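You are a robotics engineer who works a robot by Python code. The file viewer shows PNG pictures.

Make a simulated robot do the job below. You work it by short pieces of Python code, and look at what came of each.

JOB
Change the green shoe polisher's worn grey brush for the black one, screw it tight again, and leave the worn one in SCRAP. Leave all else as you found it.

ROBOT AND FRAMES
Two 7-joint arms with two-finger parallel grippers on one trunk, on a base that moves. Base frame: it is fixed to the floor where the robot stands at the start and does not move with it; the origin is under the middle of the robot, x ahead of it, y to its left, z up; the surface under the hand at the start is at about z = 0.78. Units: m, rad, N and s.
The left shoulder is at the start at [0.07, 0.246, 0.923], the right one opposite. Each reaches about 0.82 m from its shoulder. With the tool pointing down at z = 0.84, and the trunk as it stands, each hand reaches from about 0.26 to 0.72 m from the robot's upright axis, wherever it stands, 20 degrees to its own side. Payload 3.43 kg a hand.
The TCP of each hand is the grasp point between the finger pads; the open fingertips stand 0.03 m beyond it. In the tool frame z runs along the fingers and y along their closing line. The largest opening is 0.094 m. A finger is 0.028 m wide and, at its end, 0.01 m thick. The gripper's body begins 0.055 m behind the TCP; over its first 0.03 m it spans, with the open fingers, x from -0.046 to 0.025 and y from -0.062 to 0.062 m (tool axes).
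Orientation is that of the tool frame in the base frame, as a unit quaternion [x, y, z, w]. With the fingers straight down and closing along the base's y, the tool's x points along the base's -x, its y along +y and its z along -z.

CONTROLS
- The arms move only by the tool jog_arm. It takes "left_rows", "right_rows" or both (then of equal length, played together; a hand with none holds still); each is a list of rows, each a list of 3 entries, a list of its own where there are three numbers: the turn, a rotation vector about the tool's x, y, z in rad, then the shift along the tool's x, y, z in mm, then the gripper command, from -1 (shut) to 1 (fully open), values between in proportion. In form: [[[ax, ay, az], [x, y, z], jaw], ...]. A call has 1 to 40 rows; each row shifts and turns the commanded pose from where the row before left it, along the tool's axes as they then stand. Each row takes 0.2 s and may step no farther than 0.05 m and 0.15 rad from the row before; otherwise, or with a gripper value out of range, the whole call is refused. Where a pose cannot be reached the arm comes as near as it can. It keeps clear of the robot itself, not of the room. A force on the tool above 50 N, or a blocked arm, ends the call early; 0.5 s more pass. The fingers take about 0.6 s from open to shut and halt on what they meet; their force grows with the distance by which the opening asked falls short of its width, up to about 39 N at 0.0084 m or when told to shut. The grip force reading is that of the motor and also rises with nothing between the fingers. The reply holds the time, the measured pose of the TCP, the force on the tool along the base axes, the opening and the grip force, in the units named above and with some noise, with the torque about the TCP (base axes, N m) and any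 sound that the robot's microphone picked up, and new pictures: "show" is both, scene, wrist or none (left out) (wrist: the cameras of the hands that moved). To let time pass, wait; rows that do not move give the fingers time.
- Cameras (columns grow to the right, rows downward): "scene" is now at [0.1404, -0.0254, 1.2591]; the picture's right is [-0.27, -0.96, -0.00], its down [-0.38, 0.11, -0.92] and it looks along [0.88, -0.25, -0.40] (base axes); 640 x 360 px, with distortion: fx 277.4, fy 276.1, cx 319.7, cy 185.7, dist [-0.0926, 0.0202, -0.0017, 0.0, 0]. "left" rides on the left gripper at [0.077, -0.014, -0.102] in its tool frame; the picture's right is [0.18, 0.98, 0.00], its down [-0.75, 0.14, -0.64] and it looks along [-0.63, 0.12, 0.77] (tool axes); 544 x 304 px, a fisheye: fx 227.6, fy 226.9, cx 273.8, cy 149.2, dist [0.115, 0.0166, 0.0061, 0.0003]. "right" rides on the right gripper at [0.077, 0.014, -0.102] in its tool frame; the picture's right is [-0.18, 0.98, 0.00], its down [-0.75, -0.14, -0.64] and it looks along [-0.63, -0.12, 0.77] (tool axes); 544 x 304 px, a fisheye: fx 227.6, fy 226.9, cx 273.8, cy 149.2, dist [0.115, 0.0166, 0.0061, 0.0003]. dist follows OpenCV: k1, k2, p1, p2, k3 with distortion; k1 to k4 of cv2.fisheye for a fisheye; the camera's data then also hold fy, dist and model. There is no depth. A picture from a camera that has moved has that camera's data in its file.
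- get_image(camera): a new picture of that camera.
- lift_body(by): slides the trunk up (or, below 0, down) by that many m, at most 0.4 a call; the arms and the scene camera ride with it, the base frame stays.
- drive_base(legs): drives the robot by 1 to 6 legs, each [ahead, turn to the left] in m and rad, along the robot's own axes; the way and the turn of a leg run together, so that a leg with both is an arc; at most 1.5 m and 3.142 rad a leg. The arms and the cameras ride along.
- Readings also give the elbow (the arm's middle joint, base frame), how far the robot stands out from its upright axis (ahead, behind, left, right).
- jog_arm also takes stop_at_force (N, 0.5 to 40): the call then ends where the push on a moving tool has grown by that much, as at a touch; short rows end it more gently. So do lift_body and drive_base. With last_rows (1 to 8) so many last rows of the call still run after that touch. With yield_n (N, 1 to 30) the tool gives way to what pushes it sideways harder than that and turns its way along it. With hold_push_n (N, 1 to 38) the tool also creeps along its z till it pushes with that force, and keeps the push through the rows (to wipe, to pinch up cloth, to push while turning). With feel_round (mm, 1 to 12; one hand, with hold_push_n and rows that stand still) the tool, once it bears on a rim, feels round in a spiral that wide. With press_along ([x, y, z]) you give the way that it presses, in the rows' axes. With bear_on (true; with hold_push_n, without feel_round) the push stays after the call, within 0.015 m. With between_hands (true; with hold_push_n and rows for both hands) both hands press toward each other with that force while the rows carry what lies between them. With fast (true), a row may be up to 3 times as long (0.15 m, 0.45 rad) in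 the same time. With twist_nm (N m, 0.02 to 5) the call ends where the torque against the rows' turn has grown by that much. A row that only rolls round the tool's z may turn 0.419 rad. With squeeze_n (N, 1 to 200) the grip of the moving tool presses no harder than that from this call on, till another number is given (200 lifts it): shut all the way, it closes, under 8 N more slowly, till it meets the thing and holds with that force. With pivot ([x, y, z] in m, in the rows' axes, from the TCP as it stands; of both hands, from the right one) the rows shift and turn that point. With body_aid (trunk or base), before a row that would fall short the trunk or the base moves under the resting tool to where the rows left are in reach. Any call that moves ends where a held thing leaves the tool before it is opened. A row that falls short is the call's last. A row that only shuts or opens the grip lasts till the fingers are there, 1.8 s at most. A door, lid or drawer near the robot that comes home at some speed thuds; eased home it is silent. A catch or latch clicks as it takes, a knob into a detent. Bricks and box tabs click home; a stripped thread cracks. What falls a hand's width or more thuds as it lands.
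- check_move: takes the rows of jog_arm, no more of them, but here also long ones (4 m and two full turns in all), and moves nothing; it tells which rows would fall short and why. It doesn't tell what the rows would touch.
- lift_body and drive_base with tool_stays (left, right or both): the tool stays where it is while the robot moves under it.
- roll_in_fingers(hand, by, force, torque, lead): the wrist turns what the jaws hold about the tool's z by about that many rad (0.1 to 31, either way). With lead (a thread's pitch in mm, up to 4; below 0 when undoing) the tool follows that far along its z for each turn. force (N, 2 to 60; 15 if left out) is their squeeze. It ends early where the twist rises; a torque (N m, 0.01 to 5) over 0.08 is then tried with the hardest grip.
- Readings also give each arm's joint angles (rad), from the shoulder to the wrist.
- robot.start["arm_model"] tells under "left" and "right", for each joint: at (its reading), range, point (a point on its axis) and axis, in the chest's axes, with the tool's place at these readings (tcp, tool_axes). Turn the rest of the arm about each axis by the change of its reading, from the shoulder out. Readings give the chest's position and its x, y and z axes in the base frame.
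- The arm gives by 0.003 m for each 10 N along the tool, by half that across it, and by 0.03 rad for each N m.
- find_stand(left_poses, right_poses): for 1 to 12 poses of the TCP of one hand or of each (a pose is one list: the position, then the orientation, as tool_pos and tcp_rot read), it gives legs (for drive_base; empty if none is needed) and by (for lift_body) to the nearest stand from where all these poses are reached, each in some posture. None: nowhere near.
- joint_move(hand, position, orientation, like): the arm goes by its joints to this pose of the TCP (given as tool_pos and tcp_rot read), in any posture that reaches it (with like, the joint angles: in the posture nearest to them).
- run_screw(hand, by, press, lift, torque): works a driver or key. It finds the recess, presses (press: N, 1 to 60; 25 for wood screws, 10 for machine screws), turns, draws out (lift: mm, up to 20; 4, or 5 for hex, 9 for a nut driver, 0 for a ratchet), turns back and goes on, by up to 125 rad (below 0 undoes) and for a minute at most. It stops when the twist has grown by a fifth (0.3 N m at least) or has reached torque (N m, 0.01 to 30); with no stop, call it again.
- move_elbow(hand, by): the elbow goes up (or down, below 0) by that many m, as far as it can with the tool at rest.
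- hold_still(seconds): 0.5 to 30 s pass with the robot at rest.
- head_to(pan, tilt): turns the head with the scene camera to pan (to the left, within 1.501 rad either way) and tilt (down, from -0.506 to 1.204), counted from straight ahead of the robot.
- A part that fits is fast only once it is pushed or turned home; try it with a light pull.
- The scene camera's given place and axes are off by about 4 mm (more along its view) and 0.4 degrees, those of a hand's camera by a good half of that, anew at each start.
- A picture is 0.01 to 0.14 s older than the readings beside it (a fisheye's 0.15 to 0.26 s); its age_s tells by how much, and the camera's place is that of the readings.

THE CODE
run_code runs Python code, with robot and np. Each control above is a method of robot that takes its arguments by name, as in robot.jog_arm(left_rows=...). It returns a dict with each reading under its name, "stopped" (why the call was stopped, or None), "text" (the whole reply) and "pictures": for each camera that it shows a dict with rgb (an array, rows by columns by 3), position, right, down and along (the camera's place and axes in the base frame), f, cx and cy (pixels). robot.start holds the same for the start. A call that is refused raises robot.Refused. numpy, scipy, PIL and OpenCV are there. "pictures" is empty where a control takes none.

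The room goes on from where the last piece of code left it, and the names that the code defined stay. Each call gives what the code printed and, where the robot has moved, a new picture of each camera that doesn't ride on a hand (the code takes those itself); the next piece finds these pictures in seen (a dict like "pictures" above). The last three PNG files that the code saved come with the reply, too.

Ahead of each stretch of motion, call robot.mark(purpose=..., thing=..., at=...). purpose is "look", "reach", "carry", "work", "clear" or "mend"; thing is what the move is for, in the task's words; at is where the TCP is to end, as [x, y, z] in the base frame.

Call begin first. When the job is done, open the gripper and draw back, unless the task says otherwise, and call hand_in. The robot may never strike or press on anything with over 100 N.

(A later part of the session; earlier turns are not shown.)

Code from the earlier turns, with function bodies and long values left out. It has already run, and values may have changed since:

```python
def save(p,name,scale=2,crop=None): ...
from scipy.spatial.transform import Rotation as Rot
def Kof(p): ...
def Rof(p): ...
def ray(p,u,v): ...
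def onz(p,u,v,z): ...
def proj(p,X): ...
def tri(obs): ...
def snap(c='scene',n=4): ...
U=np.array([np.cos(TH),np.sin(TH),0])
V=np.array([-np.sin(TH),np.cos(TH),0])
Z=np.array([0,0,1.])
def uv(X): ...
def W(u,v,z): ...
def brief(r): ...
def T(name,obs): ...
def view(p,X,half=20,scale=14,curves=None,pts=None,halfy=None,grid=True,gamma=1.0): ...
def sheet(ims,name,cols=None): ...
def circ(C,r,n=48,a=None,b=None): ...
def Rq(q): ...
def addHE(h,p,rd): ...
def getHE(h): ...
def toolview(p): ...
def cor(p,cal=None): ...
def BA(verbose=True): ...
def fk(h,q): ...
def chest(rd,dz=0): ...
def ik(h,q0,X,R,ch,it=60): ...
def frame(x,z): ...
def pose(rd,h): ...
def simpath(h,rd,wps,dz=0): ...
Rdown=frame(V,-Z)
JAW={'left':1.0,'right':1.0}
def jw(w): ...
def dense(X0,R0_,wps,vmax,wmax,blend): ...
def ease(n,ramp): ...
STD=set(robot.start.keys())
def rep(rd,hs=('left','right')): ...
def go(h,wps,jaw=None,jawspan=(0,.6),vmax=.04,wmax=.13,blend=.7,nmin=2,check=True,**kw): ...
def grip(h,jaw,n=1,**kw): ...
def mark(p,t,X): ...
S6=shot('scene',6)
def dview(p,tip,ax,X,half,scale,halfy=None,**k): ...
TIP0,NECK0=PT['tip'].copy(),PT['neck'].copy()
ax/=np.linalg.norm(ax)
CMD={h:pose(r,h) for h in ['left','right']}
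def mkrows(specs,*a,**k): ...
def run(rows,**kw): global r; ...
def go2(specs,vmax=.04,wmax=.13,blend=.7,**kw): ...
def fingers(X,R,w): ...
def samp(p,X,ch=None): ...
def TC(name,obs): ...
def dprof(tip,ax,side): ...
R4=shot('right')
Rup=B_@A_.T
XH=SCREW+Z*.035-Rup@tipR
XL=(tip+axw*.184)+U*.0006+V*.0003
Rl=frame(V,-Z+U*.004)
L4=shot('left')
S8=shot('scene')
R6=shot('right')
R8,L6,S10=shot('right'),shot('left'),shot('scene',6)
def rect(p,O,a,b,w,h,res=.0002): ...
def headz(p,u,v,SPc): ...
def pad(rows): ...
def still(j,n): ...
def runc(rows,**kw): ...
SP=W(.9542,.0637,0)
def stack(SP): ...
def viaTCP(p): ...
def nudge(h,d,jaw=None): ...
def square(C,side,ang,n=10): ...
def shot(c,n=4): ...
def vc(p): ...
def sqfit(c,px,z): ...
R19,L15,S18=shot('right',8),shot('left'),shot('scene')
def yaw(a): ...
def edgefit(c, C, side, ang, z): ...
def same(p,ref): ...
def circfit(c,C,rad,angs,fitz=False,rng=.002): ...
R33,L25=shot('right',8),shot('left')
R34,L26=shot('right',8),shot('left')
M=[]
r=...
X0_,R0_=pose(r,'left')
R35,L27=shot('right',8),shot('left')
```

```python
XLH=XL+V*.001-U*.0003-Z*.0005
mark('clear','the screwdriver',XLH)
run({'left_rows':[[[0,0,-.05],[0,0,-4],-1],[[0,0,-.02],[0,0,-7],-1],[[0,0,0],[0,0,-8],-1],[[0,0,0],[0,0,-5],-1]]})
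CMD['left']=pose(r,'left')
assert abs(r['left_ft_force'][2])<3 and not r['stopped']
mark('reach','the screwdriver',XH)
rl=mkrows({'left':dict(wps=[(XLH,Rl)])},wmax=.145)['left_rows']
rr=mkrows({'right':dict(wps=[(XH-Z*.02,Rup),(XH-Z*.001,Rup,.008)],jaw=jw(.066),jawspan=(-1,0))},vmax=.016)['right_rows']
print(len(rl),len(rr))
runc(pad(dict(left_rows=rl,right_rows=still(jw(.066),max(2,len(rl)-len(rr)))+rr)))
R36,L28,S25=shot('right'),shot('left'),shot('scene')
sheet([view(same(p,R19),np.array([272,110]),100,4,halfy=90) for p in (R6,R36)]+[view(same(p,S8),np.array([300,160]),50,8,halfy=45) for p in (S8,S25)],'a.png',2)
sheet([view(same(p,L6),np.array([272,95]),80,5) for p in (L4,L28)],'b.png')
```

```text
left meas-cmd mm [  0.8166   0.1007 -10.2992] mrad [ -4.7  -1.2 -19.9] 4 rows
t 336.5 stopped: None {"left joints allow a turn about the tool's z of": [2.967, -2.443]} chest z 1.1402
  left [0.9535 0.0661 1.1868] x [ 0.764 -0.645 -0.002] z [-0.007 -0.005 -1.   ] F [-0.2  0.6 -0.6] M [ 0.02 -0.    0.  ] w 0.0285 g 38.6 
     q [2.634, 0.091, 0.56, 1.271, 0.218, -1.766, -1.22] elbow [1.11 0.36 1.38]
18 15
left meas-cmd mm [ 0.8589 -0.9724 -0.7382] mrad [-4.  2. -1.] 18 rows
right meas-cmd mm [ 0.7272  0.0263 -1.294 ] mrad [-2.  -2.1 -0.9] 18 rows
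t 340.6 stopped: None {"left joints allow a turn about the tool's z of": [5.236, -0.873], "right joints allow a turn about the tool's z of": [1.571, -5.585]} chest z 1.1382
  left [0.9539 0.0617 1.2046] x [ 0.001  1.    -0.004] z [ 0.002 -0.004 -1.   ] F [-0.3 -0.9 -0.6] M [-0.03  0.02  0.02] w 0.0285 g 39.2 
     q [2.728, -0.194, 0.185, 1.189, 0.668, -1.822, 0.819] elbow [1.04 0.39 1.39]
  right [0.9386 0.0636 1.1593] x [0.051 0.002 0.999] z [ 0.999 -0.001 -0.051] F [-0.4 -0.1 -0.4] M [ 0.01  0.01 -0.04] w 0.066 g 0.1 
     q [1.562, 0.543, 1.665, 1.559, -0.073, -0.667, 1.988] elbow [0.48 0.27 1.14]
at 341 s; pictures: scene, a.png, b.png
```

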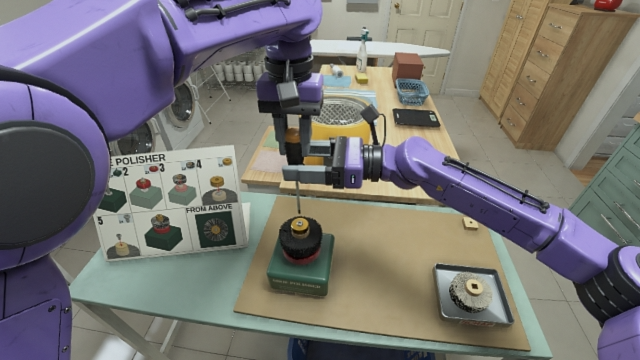

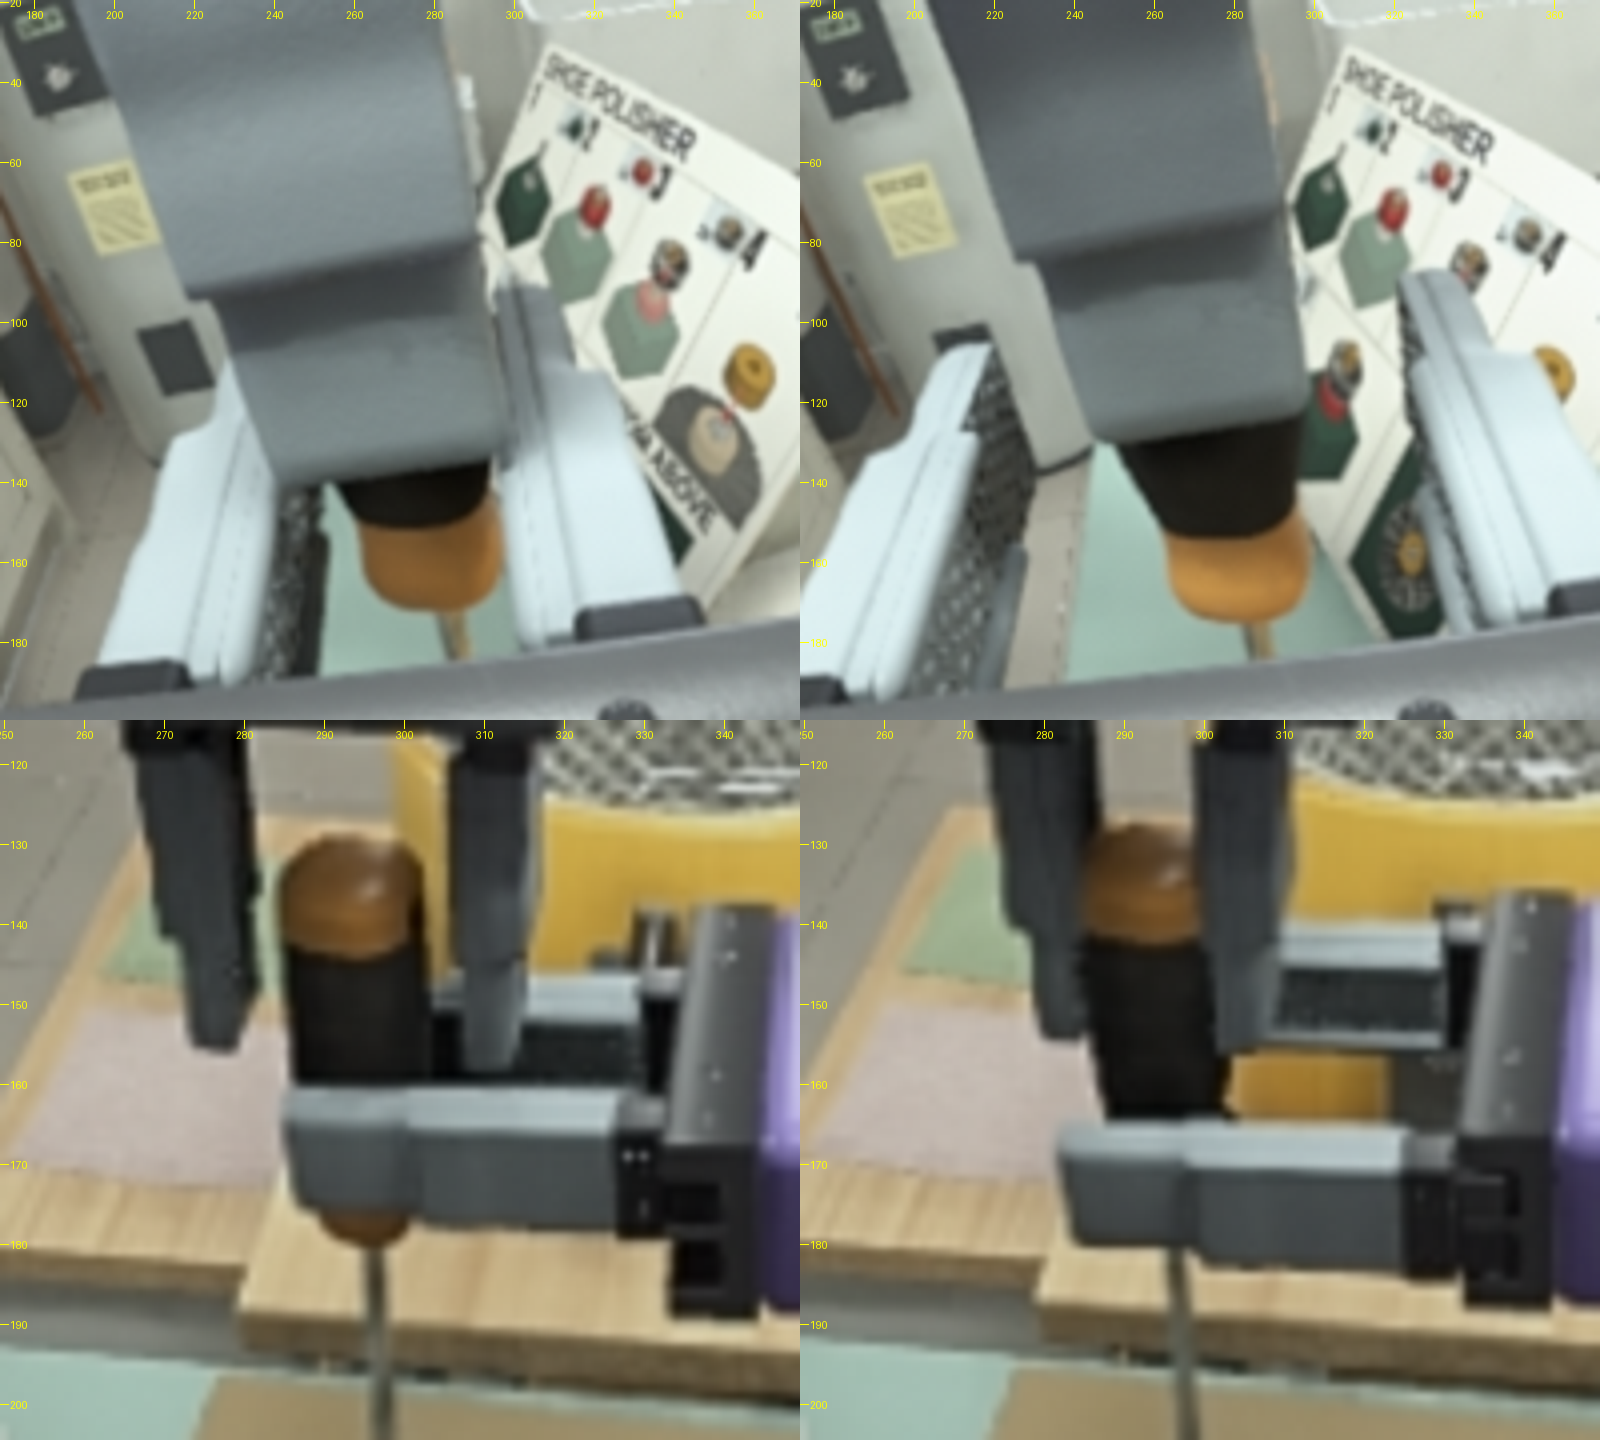

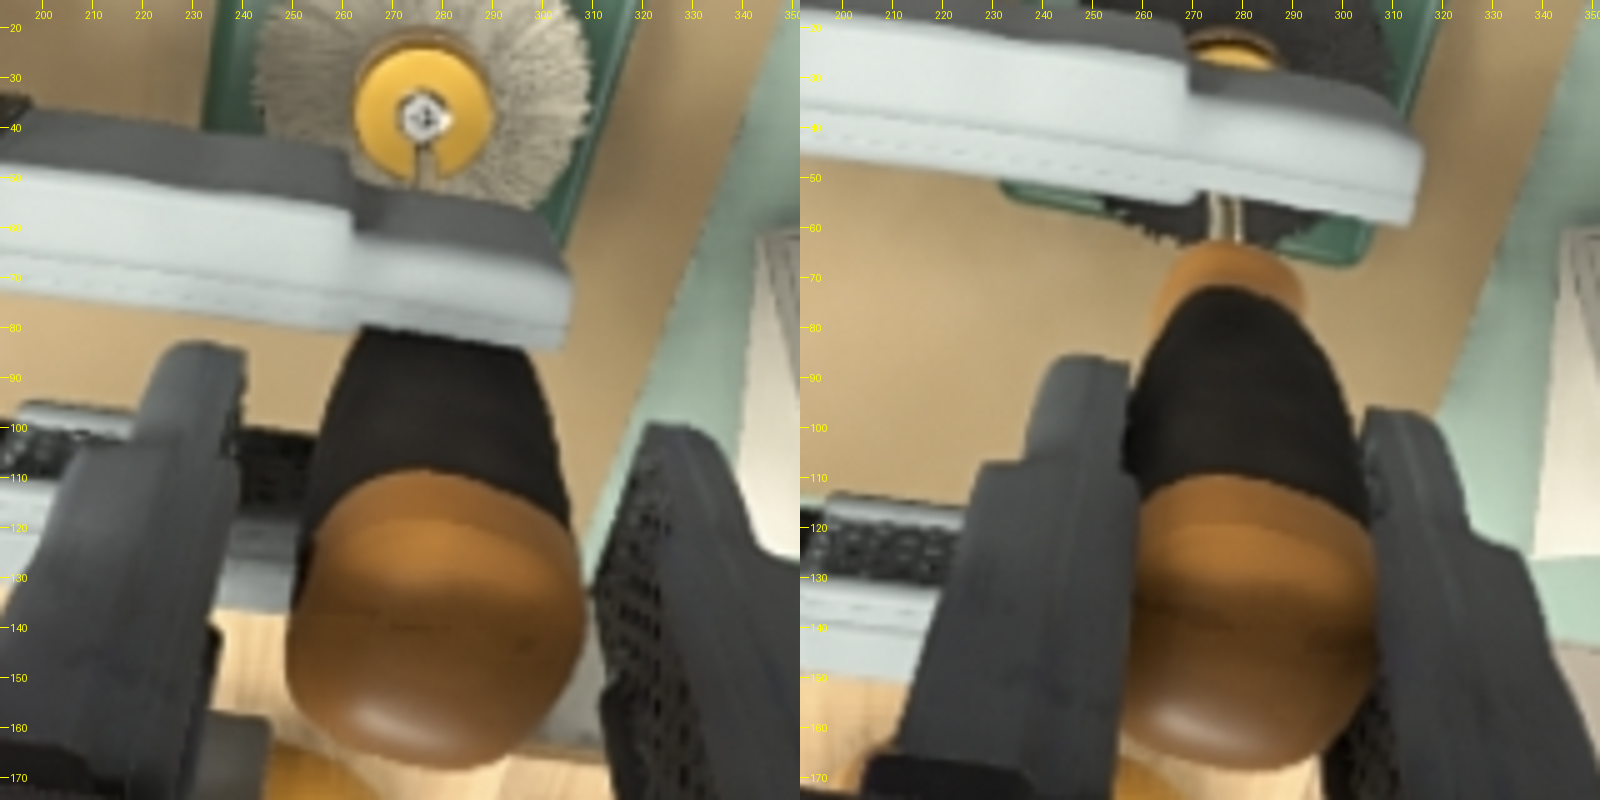

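```python
run({'right_rows':[nudge('right',-V*.0008-U*.0005,-1),[[0,0,0],[0,0,0],-1]]},squeeze_n=200)
rep(r,['left'])
```

```text
right meas-cmd mm [-0.47   -0.1174 -0.6936] mrad [1.4 4.1 3.2] 2 rows
t 341.3 stopped: None {"right joints allow a turn about the tool's z of": [1.571, -5.585]} chest z 1.1382
  right [0.9369 0.0627 1.1599] x [ 0.057 -0.001  0.998] z [ 0.998  0.003 -0.057] F [ 2.7 -0.8 -0.6] M [ 0.08 -0.03  0.02] w 0.0323 g 38.9 
     q [1.571, 0.539, 1.66, 1.548, -0.07, -0.682, 1.998] elbow [0.48 0.27 1.14]
t 341.3 stopped: None {"right joints allow a turn about the tool's z of": [1.571, -5.585]} chest z 1.1382
  left [0.954  0.0618 1.206 ] x [-0.006  1.    -0.003] z [-0.002 -0.003 -1.   ] F [-2.6  1.8  1.7] M [-0.01  0.13 -0.01] w 0.0285 g 38.7 
     q [2.73, -0.192, 0.185, 1.19, 0.672, -1.82, 0.824] elbow [1.04 0.39 1.39]
at 341 s; pictures: scene
```

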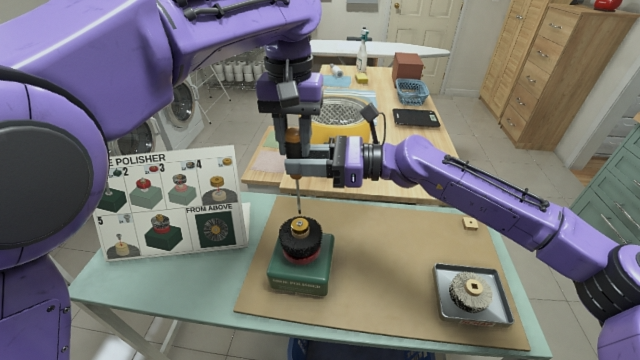

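```python
XLEND=W(1.05,.16,1.31)
mark('clear','the screwdriver',XLEND)
Xc,Rc=CMD['left']
JAW['left']=jw(.06)
rl=still(jw(.06),2)+mkrows({'left':dict(wps=[(Xc+Z*.075,Rc),(XLEND,Rdown)],jaw=1,jawspan=(.3,.9))})['left_rows']
runc(dict(left_rows=rl));rep(r,['right'])
R37=shot('right')
assert abs(r['right_gripper_width']-.032)<.002
Rput=frame(U-V*.022,-Z);XPUT=(TIP0+Rput[:,0]*.139)*[1,1,0]+Z*.8235
mark('carry','the screwdriver',XPUT)
Xc,Rc=CMD['right']
go('right',[(XPUT+Z*.10,Rput),(XPUT+Z*.03,Rput),(XPUT+Z*.009,Rput,.015)])
R38,S26=shot('right'),shot('scene')
sheet([view(same(p,R19),np.array([272,110]),70,4,halfy=100) for p in (R4,R37,R38)],'a.png')
sheet([dview(S26,TIP0,ax,NECK0,50,12,25)],'b.png')
```

```text
left meas-cmd mm [ 0.6338 -1.3283 -2.1998] mrad [-3.2  2.4  6.2] 10 rows
t 344.3 stopped: None {"left joints allow a turn about the tool's z of": [5.061, -1.745]} chest z 1.1401
  left [1.0506 0.1587 1.3078] x [-0.006  1.    -0.003] z [-0.002 -0.003 -1.   ] F [-0.5  0.3  0.3] M [-0.01 -0.03  0.01] w 0.0936 g 0.1 
     q [2.96, 0.367, 0.579, 1.405, 0.361, -2.199, 1.255] elbow [1.19 0.45 1.41]
t 344.3 stopped: None {"left joints allow a turn about the tool's z of": [5.061, -1.745]} chest z 1.1401
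  right [0.9369 0.0626 1.1599] x [0.06  0.002 0.998] z [ 0.998  0.003 -0.06 ] F [-0.2 -0.8  0.1] M [ 0.    0.03 -0.02] w 0.0323 g 39.1 
     q [1.569, 0.539, 1.66, 1.548, -0.07, -0.682, 1.995] elbow [0.48 0.27 1.14]
right meas-cmd mm [ 0.1124 -0.4356 -0.0015] mrad [-2.3  1.7  4.5] 17 rows
t 348.2 stopped: None {"right joints allow a turn about the tool's z of": [1.047, -5.76]} chest z 1.1407
  right [ 0.705  -0.0287  0.8325] x [ 1.    -0.017 -0.002] z [-0.002 -0.002 -1.   ] F [-0.2  0.3 -0.4] M [-0.03  0.01  0.01] w 0.0319 g 39.0 
     q [1.714, 0.227, 0.841, 0.988, -0.661, -1.295, 2.52] elbow [0.56 0.24 1.16]
at 348 s; pictures: scene, a.png, b.png
```

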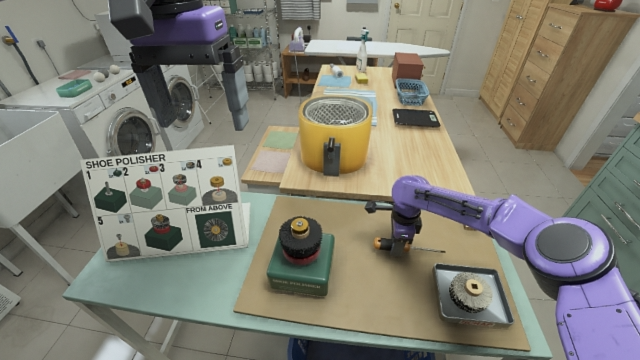

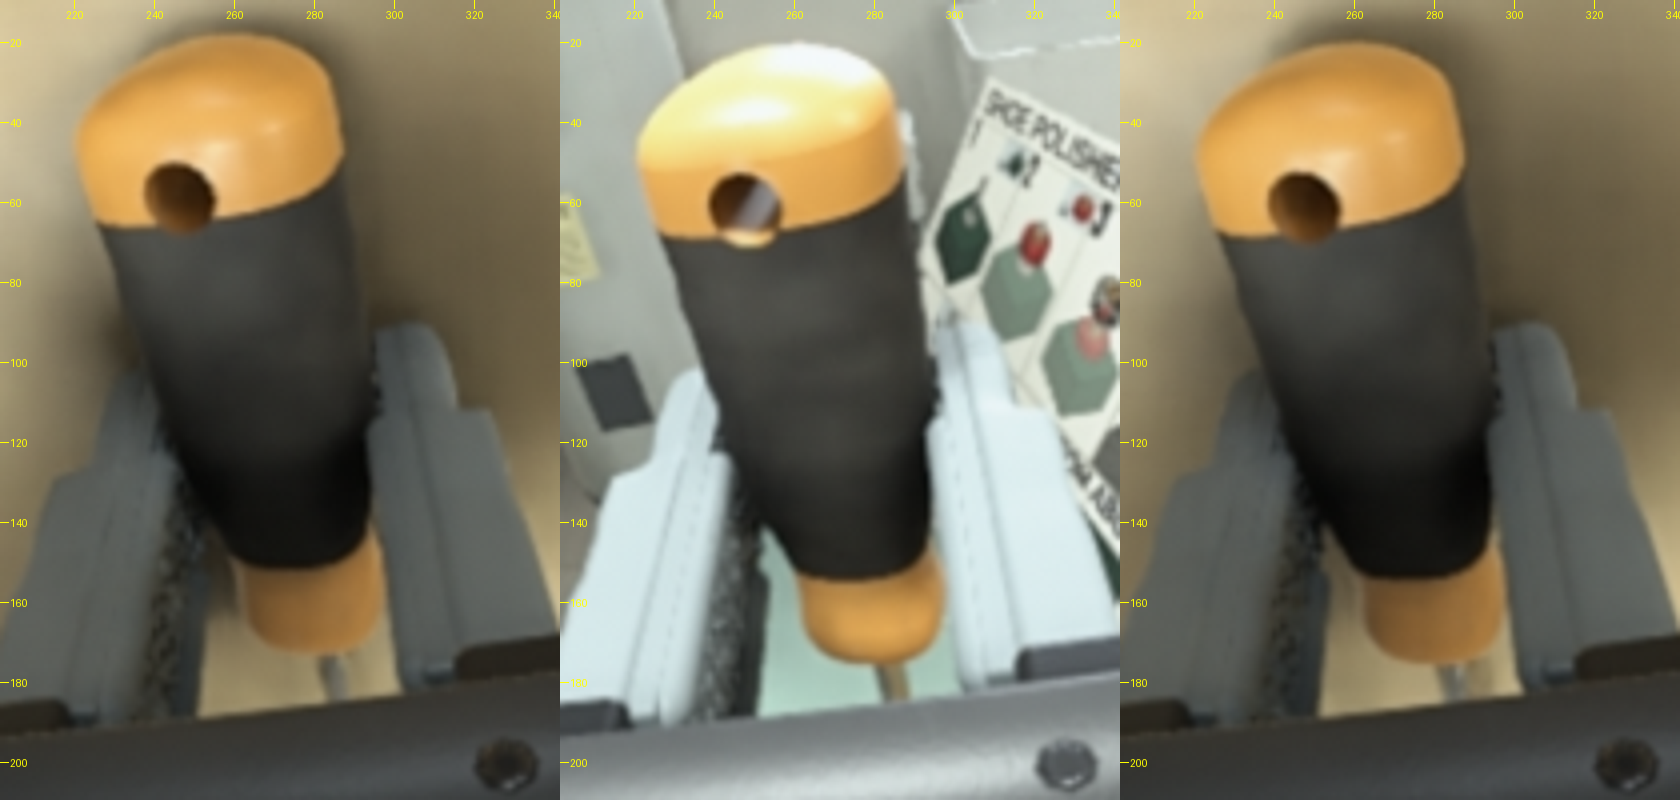

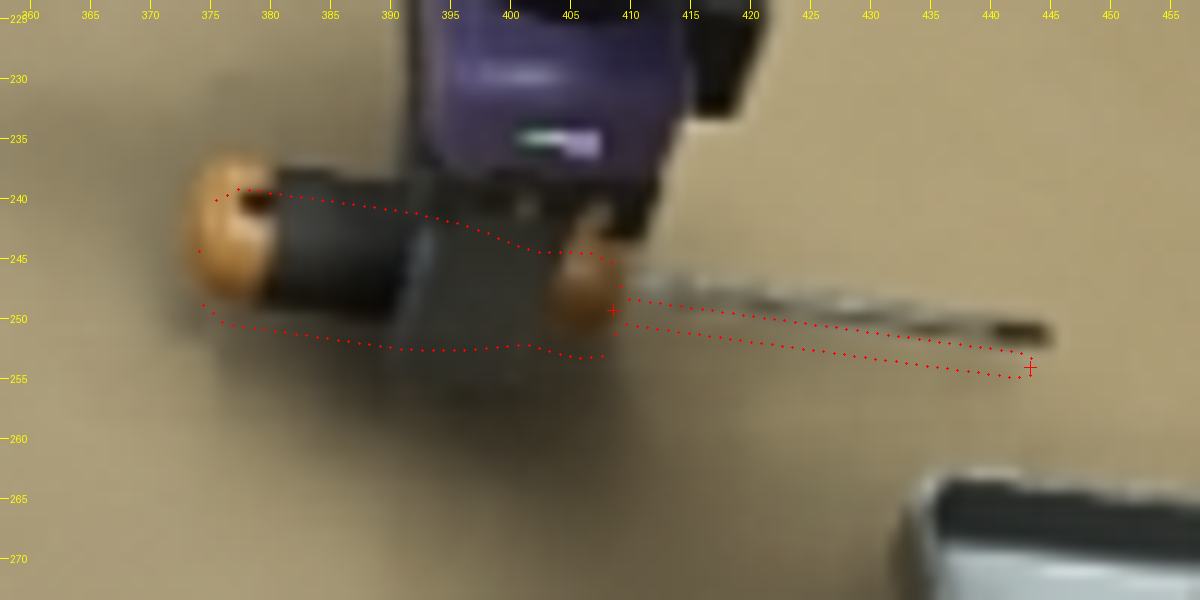

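```python
go('right',[(XPUT-Z*.004,Rput)],vmax=.002,stop_at_force=2.5)
XREND=W(.63,.2,1.08)
mark('clear','the screwdriver',XREND)
grip('right',jw(.058))
Xc,Rc=CMD['right']
go('right',[(Xc+Z*.08,Rc),(XREND,yaw(-.9))],jaw=1,jawspan=(.25,.8))
S27,R39,L29=shot('scene',8),shot('right',6),shot('left',6)
sheet([view(same(p,S6),np.array([380,265]),150,5,halfy=75) for p in (S6,S27)],'a.png',1)
sheet([dview(S27,TIP0,ax,NECK0,45,10,40),view(cor(L29),SP+Z*.95,45,10,halfy=40,gamma=.8)],'b.png')
save(R39,'c.png',2)
```

```text
right meas-cmd mm [-0.6506 -0.3508  2.3015] mrad [-0.  -0.   4.5] 9 rows
t 350.6 stopped: stopped in row 9 (right hand): the force on the tool changed by as much as was asked; the commanded pose now lies on the row's line, as far along as the tool got {"right joints allow a turn about the tool's z of": [1.047, -5.76], 'stopped in row 9 (right hand)': "the force on the tool changed by as much as was asked; the commanded pose now lies on the row's line, as far along as the tool got"} chest z 1.1407
  right [ 0.7042 -0.0286  0.8218] x [ 1.    -0.017  0.   ] z [ 0.  0. -1.] F [-0.4 -0.2  1.1] M [ 0.06 -0.03  0.  ] w 0.0319 g 39.0 
     q [1.691, 0.218, 0.833, 0.967, -0.661, -1.278, 2.505] elbow [0.57 0.24 1.16]
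right meas-cmd mm [0.066  0.1251 0.    ] mrad [ 2.   0.3 -0. ] 1 rows
t 351.1 stopped: None {'left_mean force': [-0.01, 0.11, 0.07], 'right_mean force': [0.08, 0.22, 1.52], "right joints allow a turn about the tool's z of": [1.047, -5.76]} chest z 1.1408
  right [ 0.7043 -0.0284  0.8218] x [ 1.    -0.017 -0.   ] z [-0.     0.002 -1.   ] F [-0.8  0.8  1.3] M [ 0.01 -0.03 -0.02] w 0.0579 g 0.0 
     q [1.691, 0.218, 0.834, 0.967, -0.661, -1.278, 2.505] elbow [0.57 0.24 1.16]
right meas-cmd mm [ 1.5068 -0.3625  0.4   ] mrad [-1.8 -0.9 -0.7] 12 rows
t 354.0 stopped: None {"right joints allow a turn about the tool's z of": [0.873, -6.283]} chest z 1.1406
  right [0.6315 0.1996 1.0804] x [ 0.784  0.621 -0.   ] z [ 0.001 -0.002 -1.   ] F [-0.7  0.5  0.8] M [ 0.01  0.03 -0.01] w 0.094 g 0.0 
     q [2.611, 0.976, 0.845, 2.136, -0.478, -1.778, 2.379] elbow [0.38 0.42 1.29]
at 354 s; pictures: scene, a.png, b.png, c.png
```

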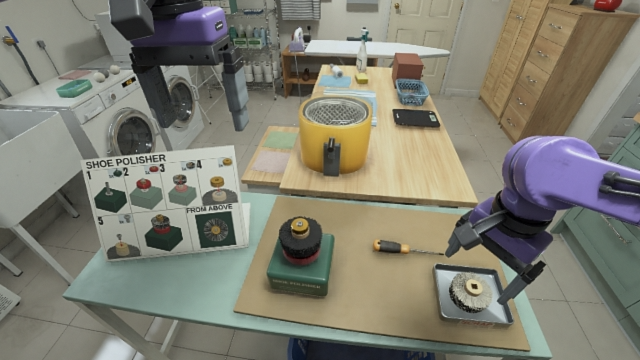

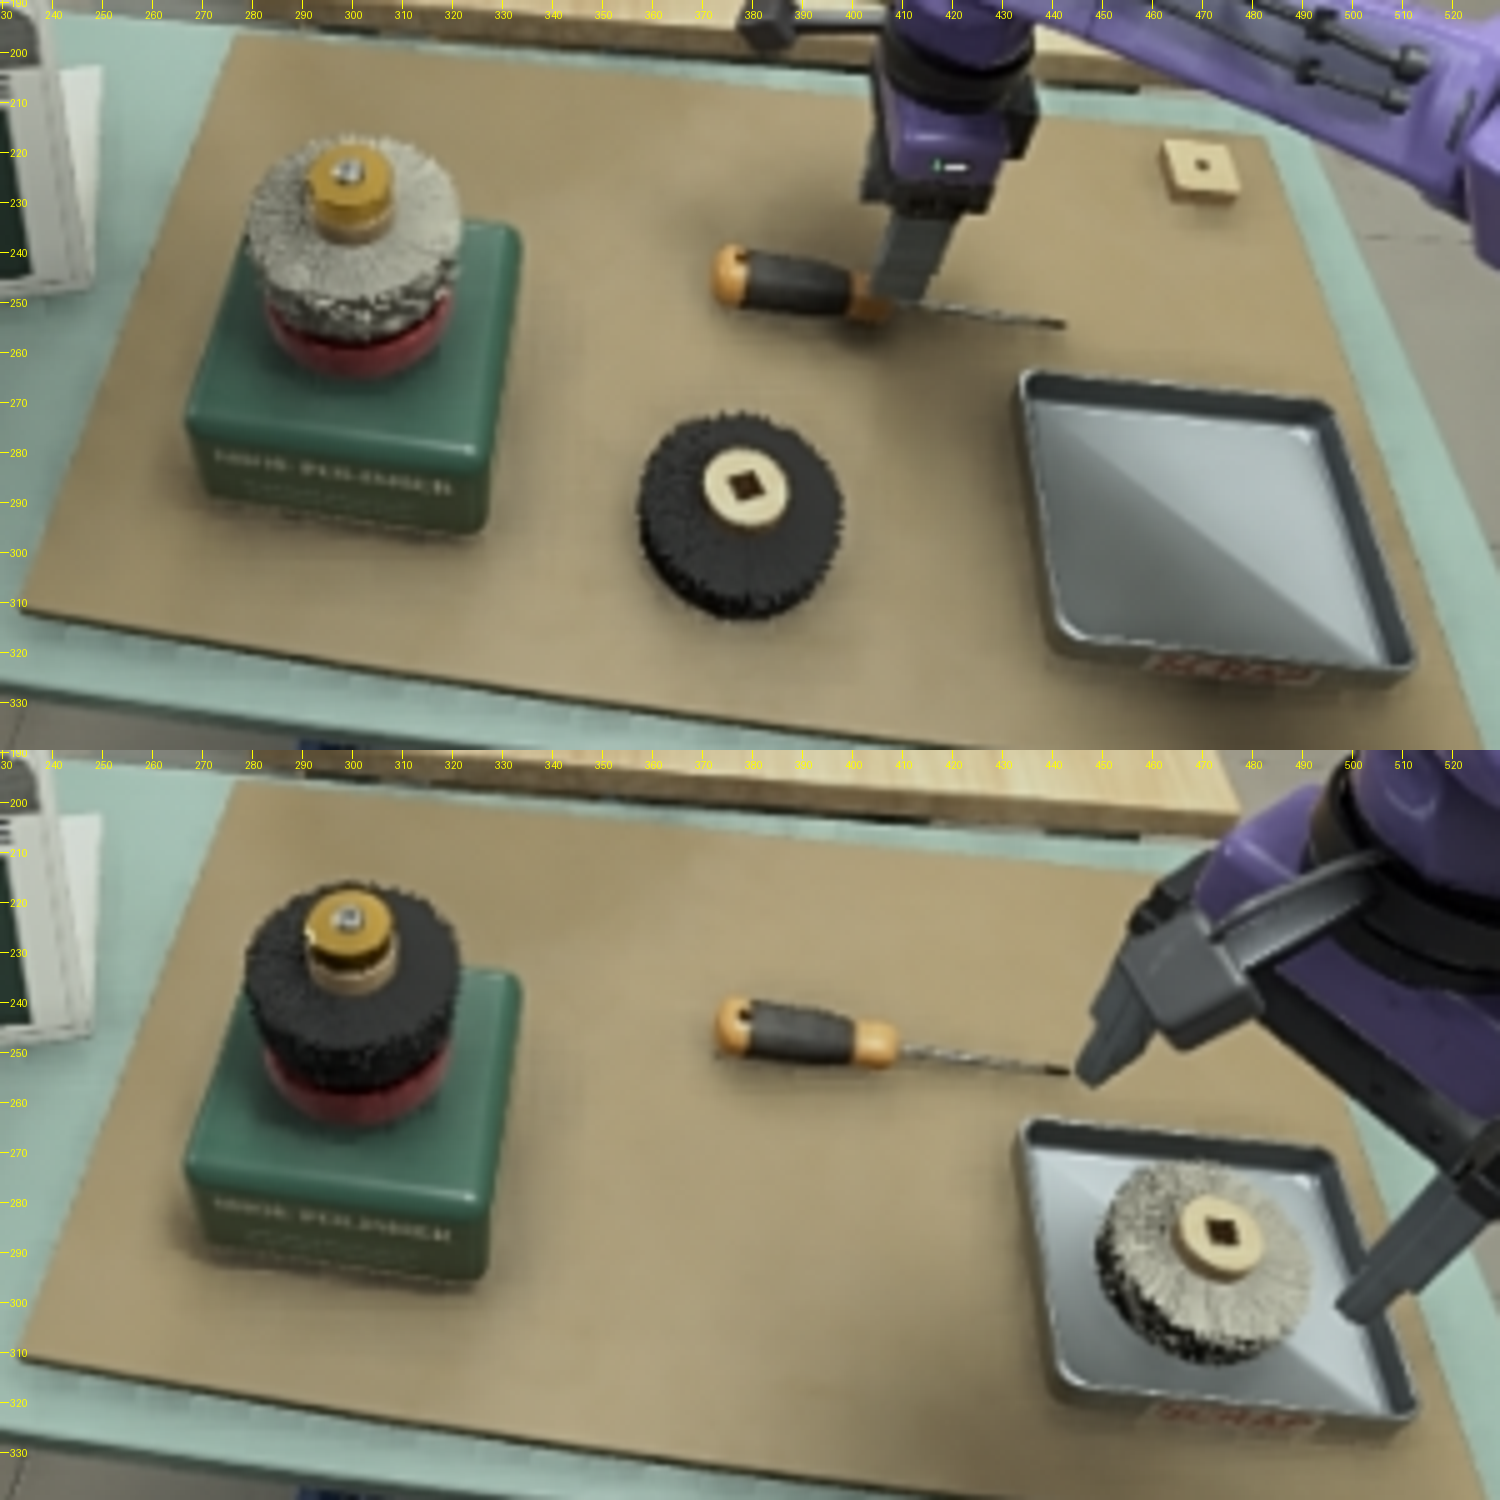

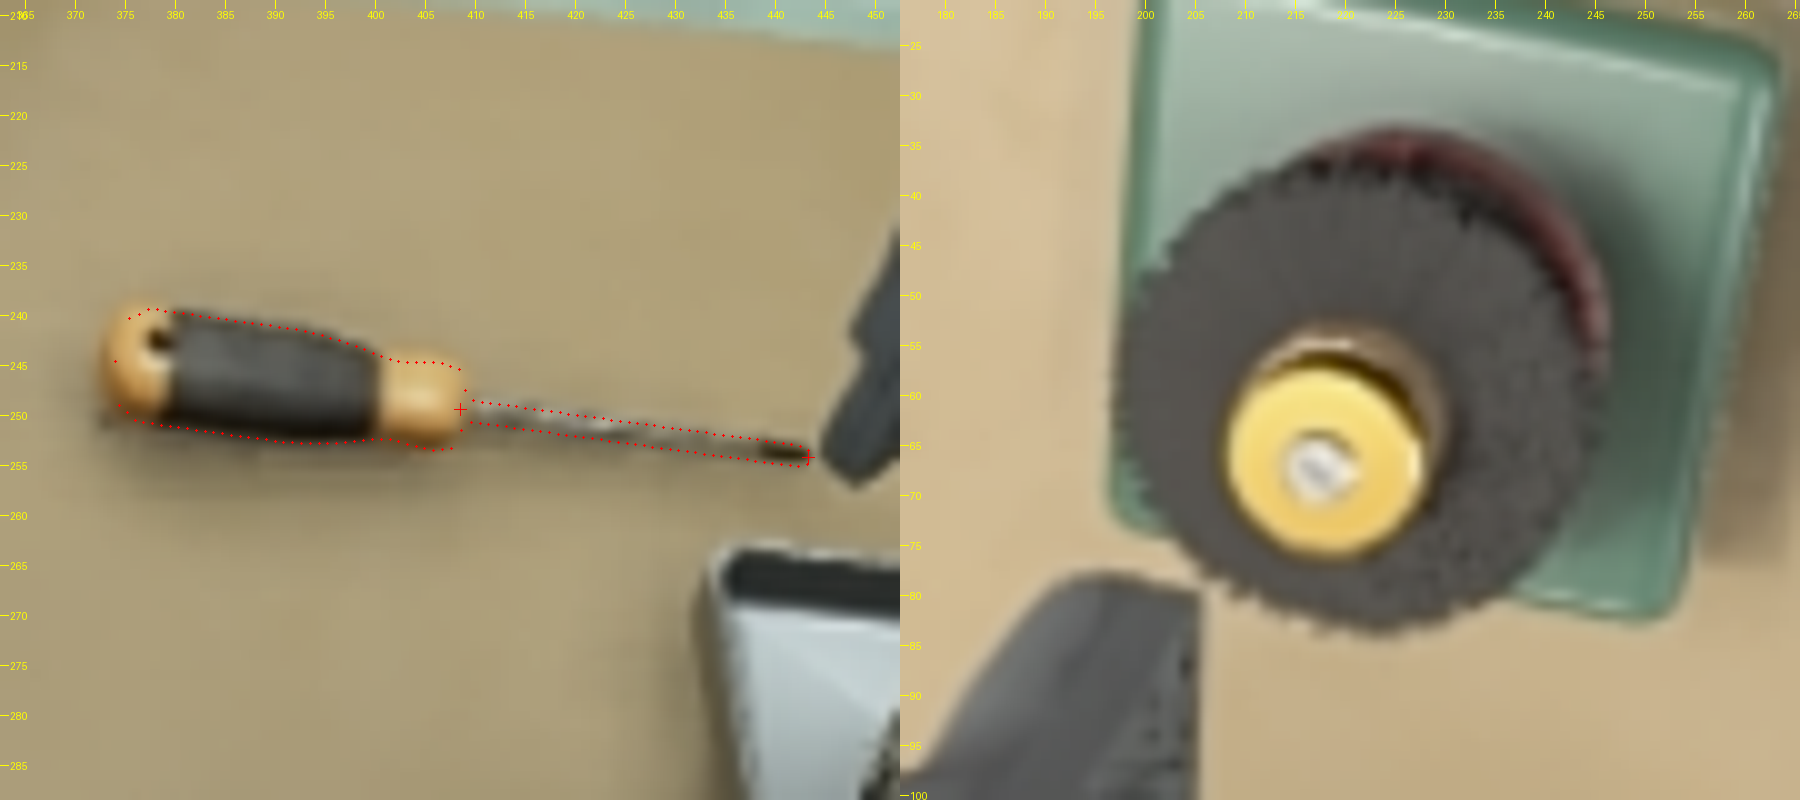

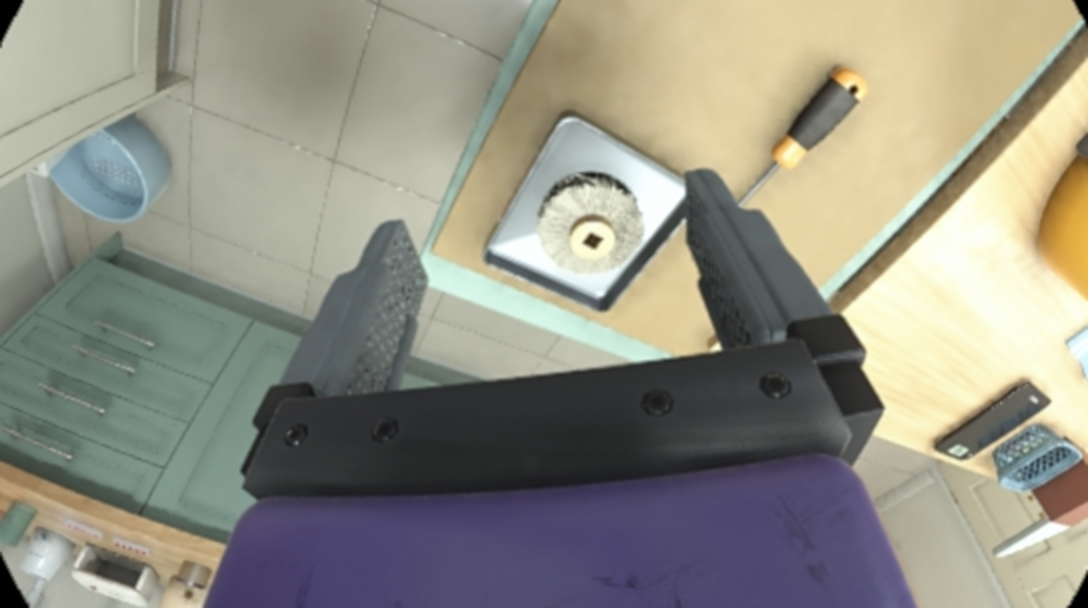

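Request:
hand_in()

```text
Handed in.
```

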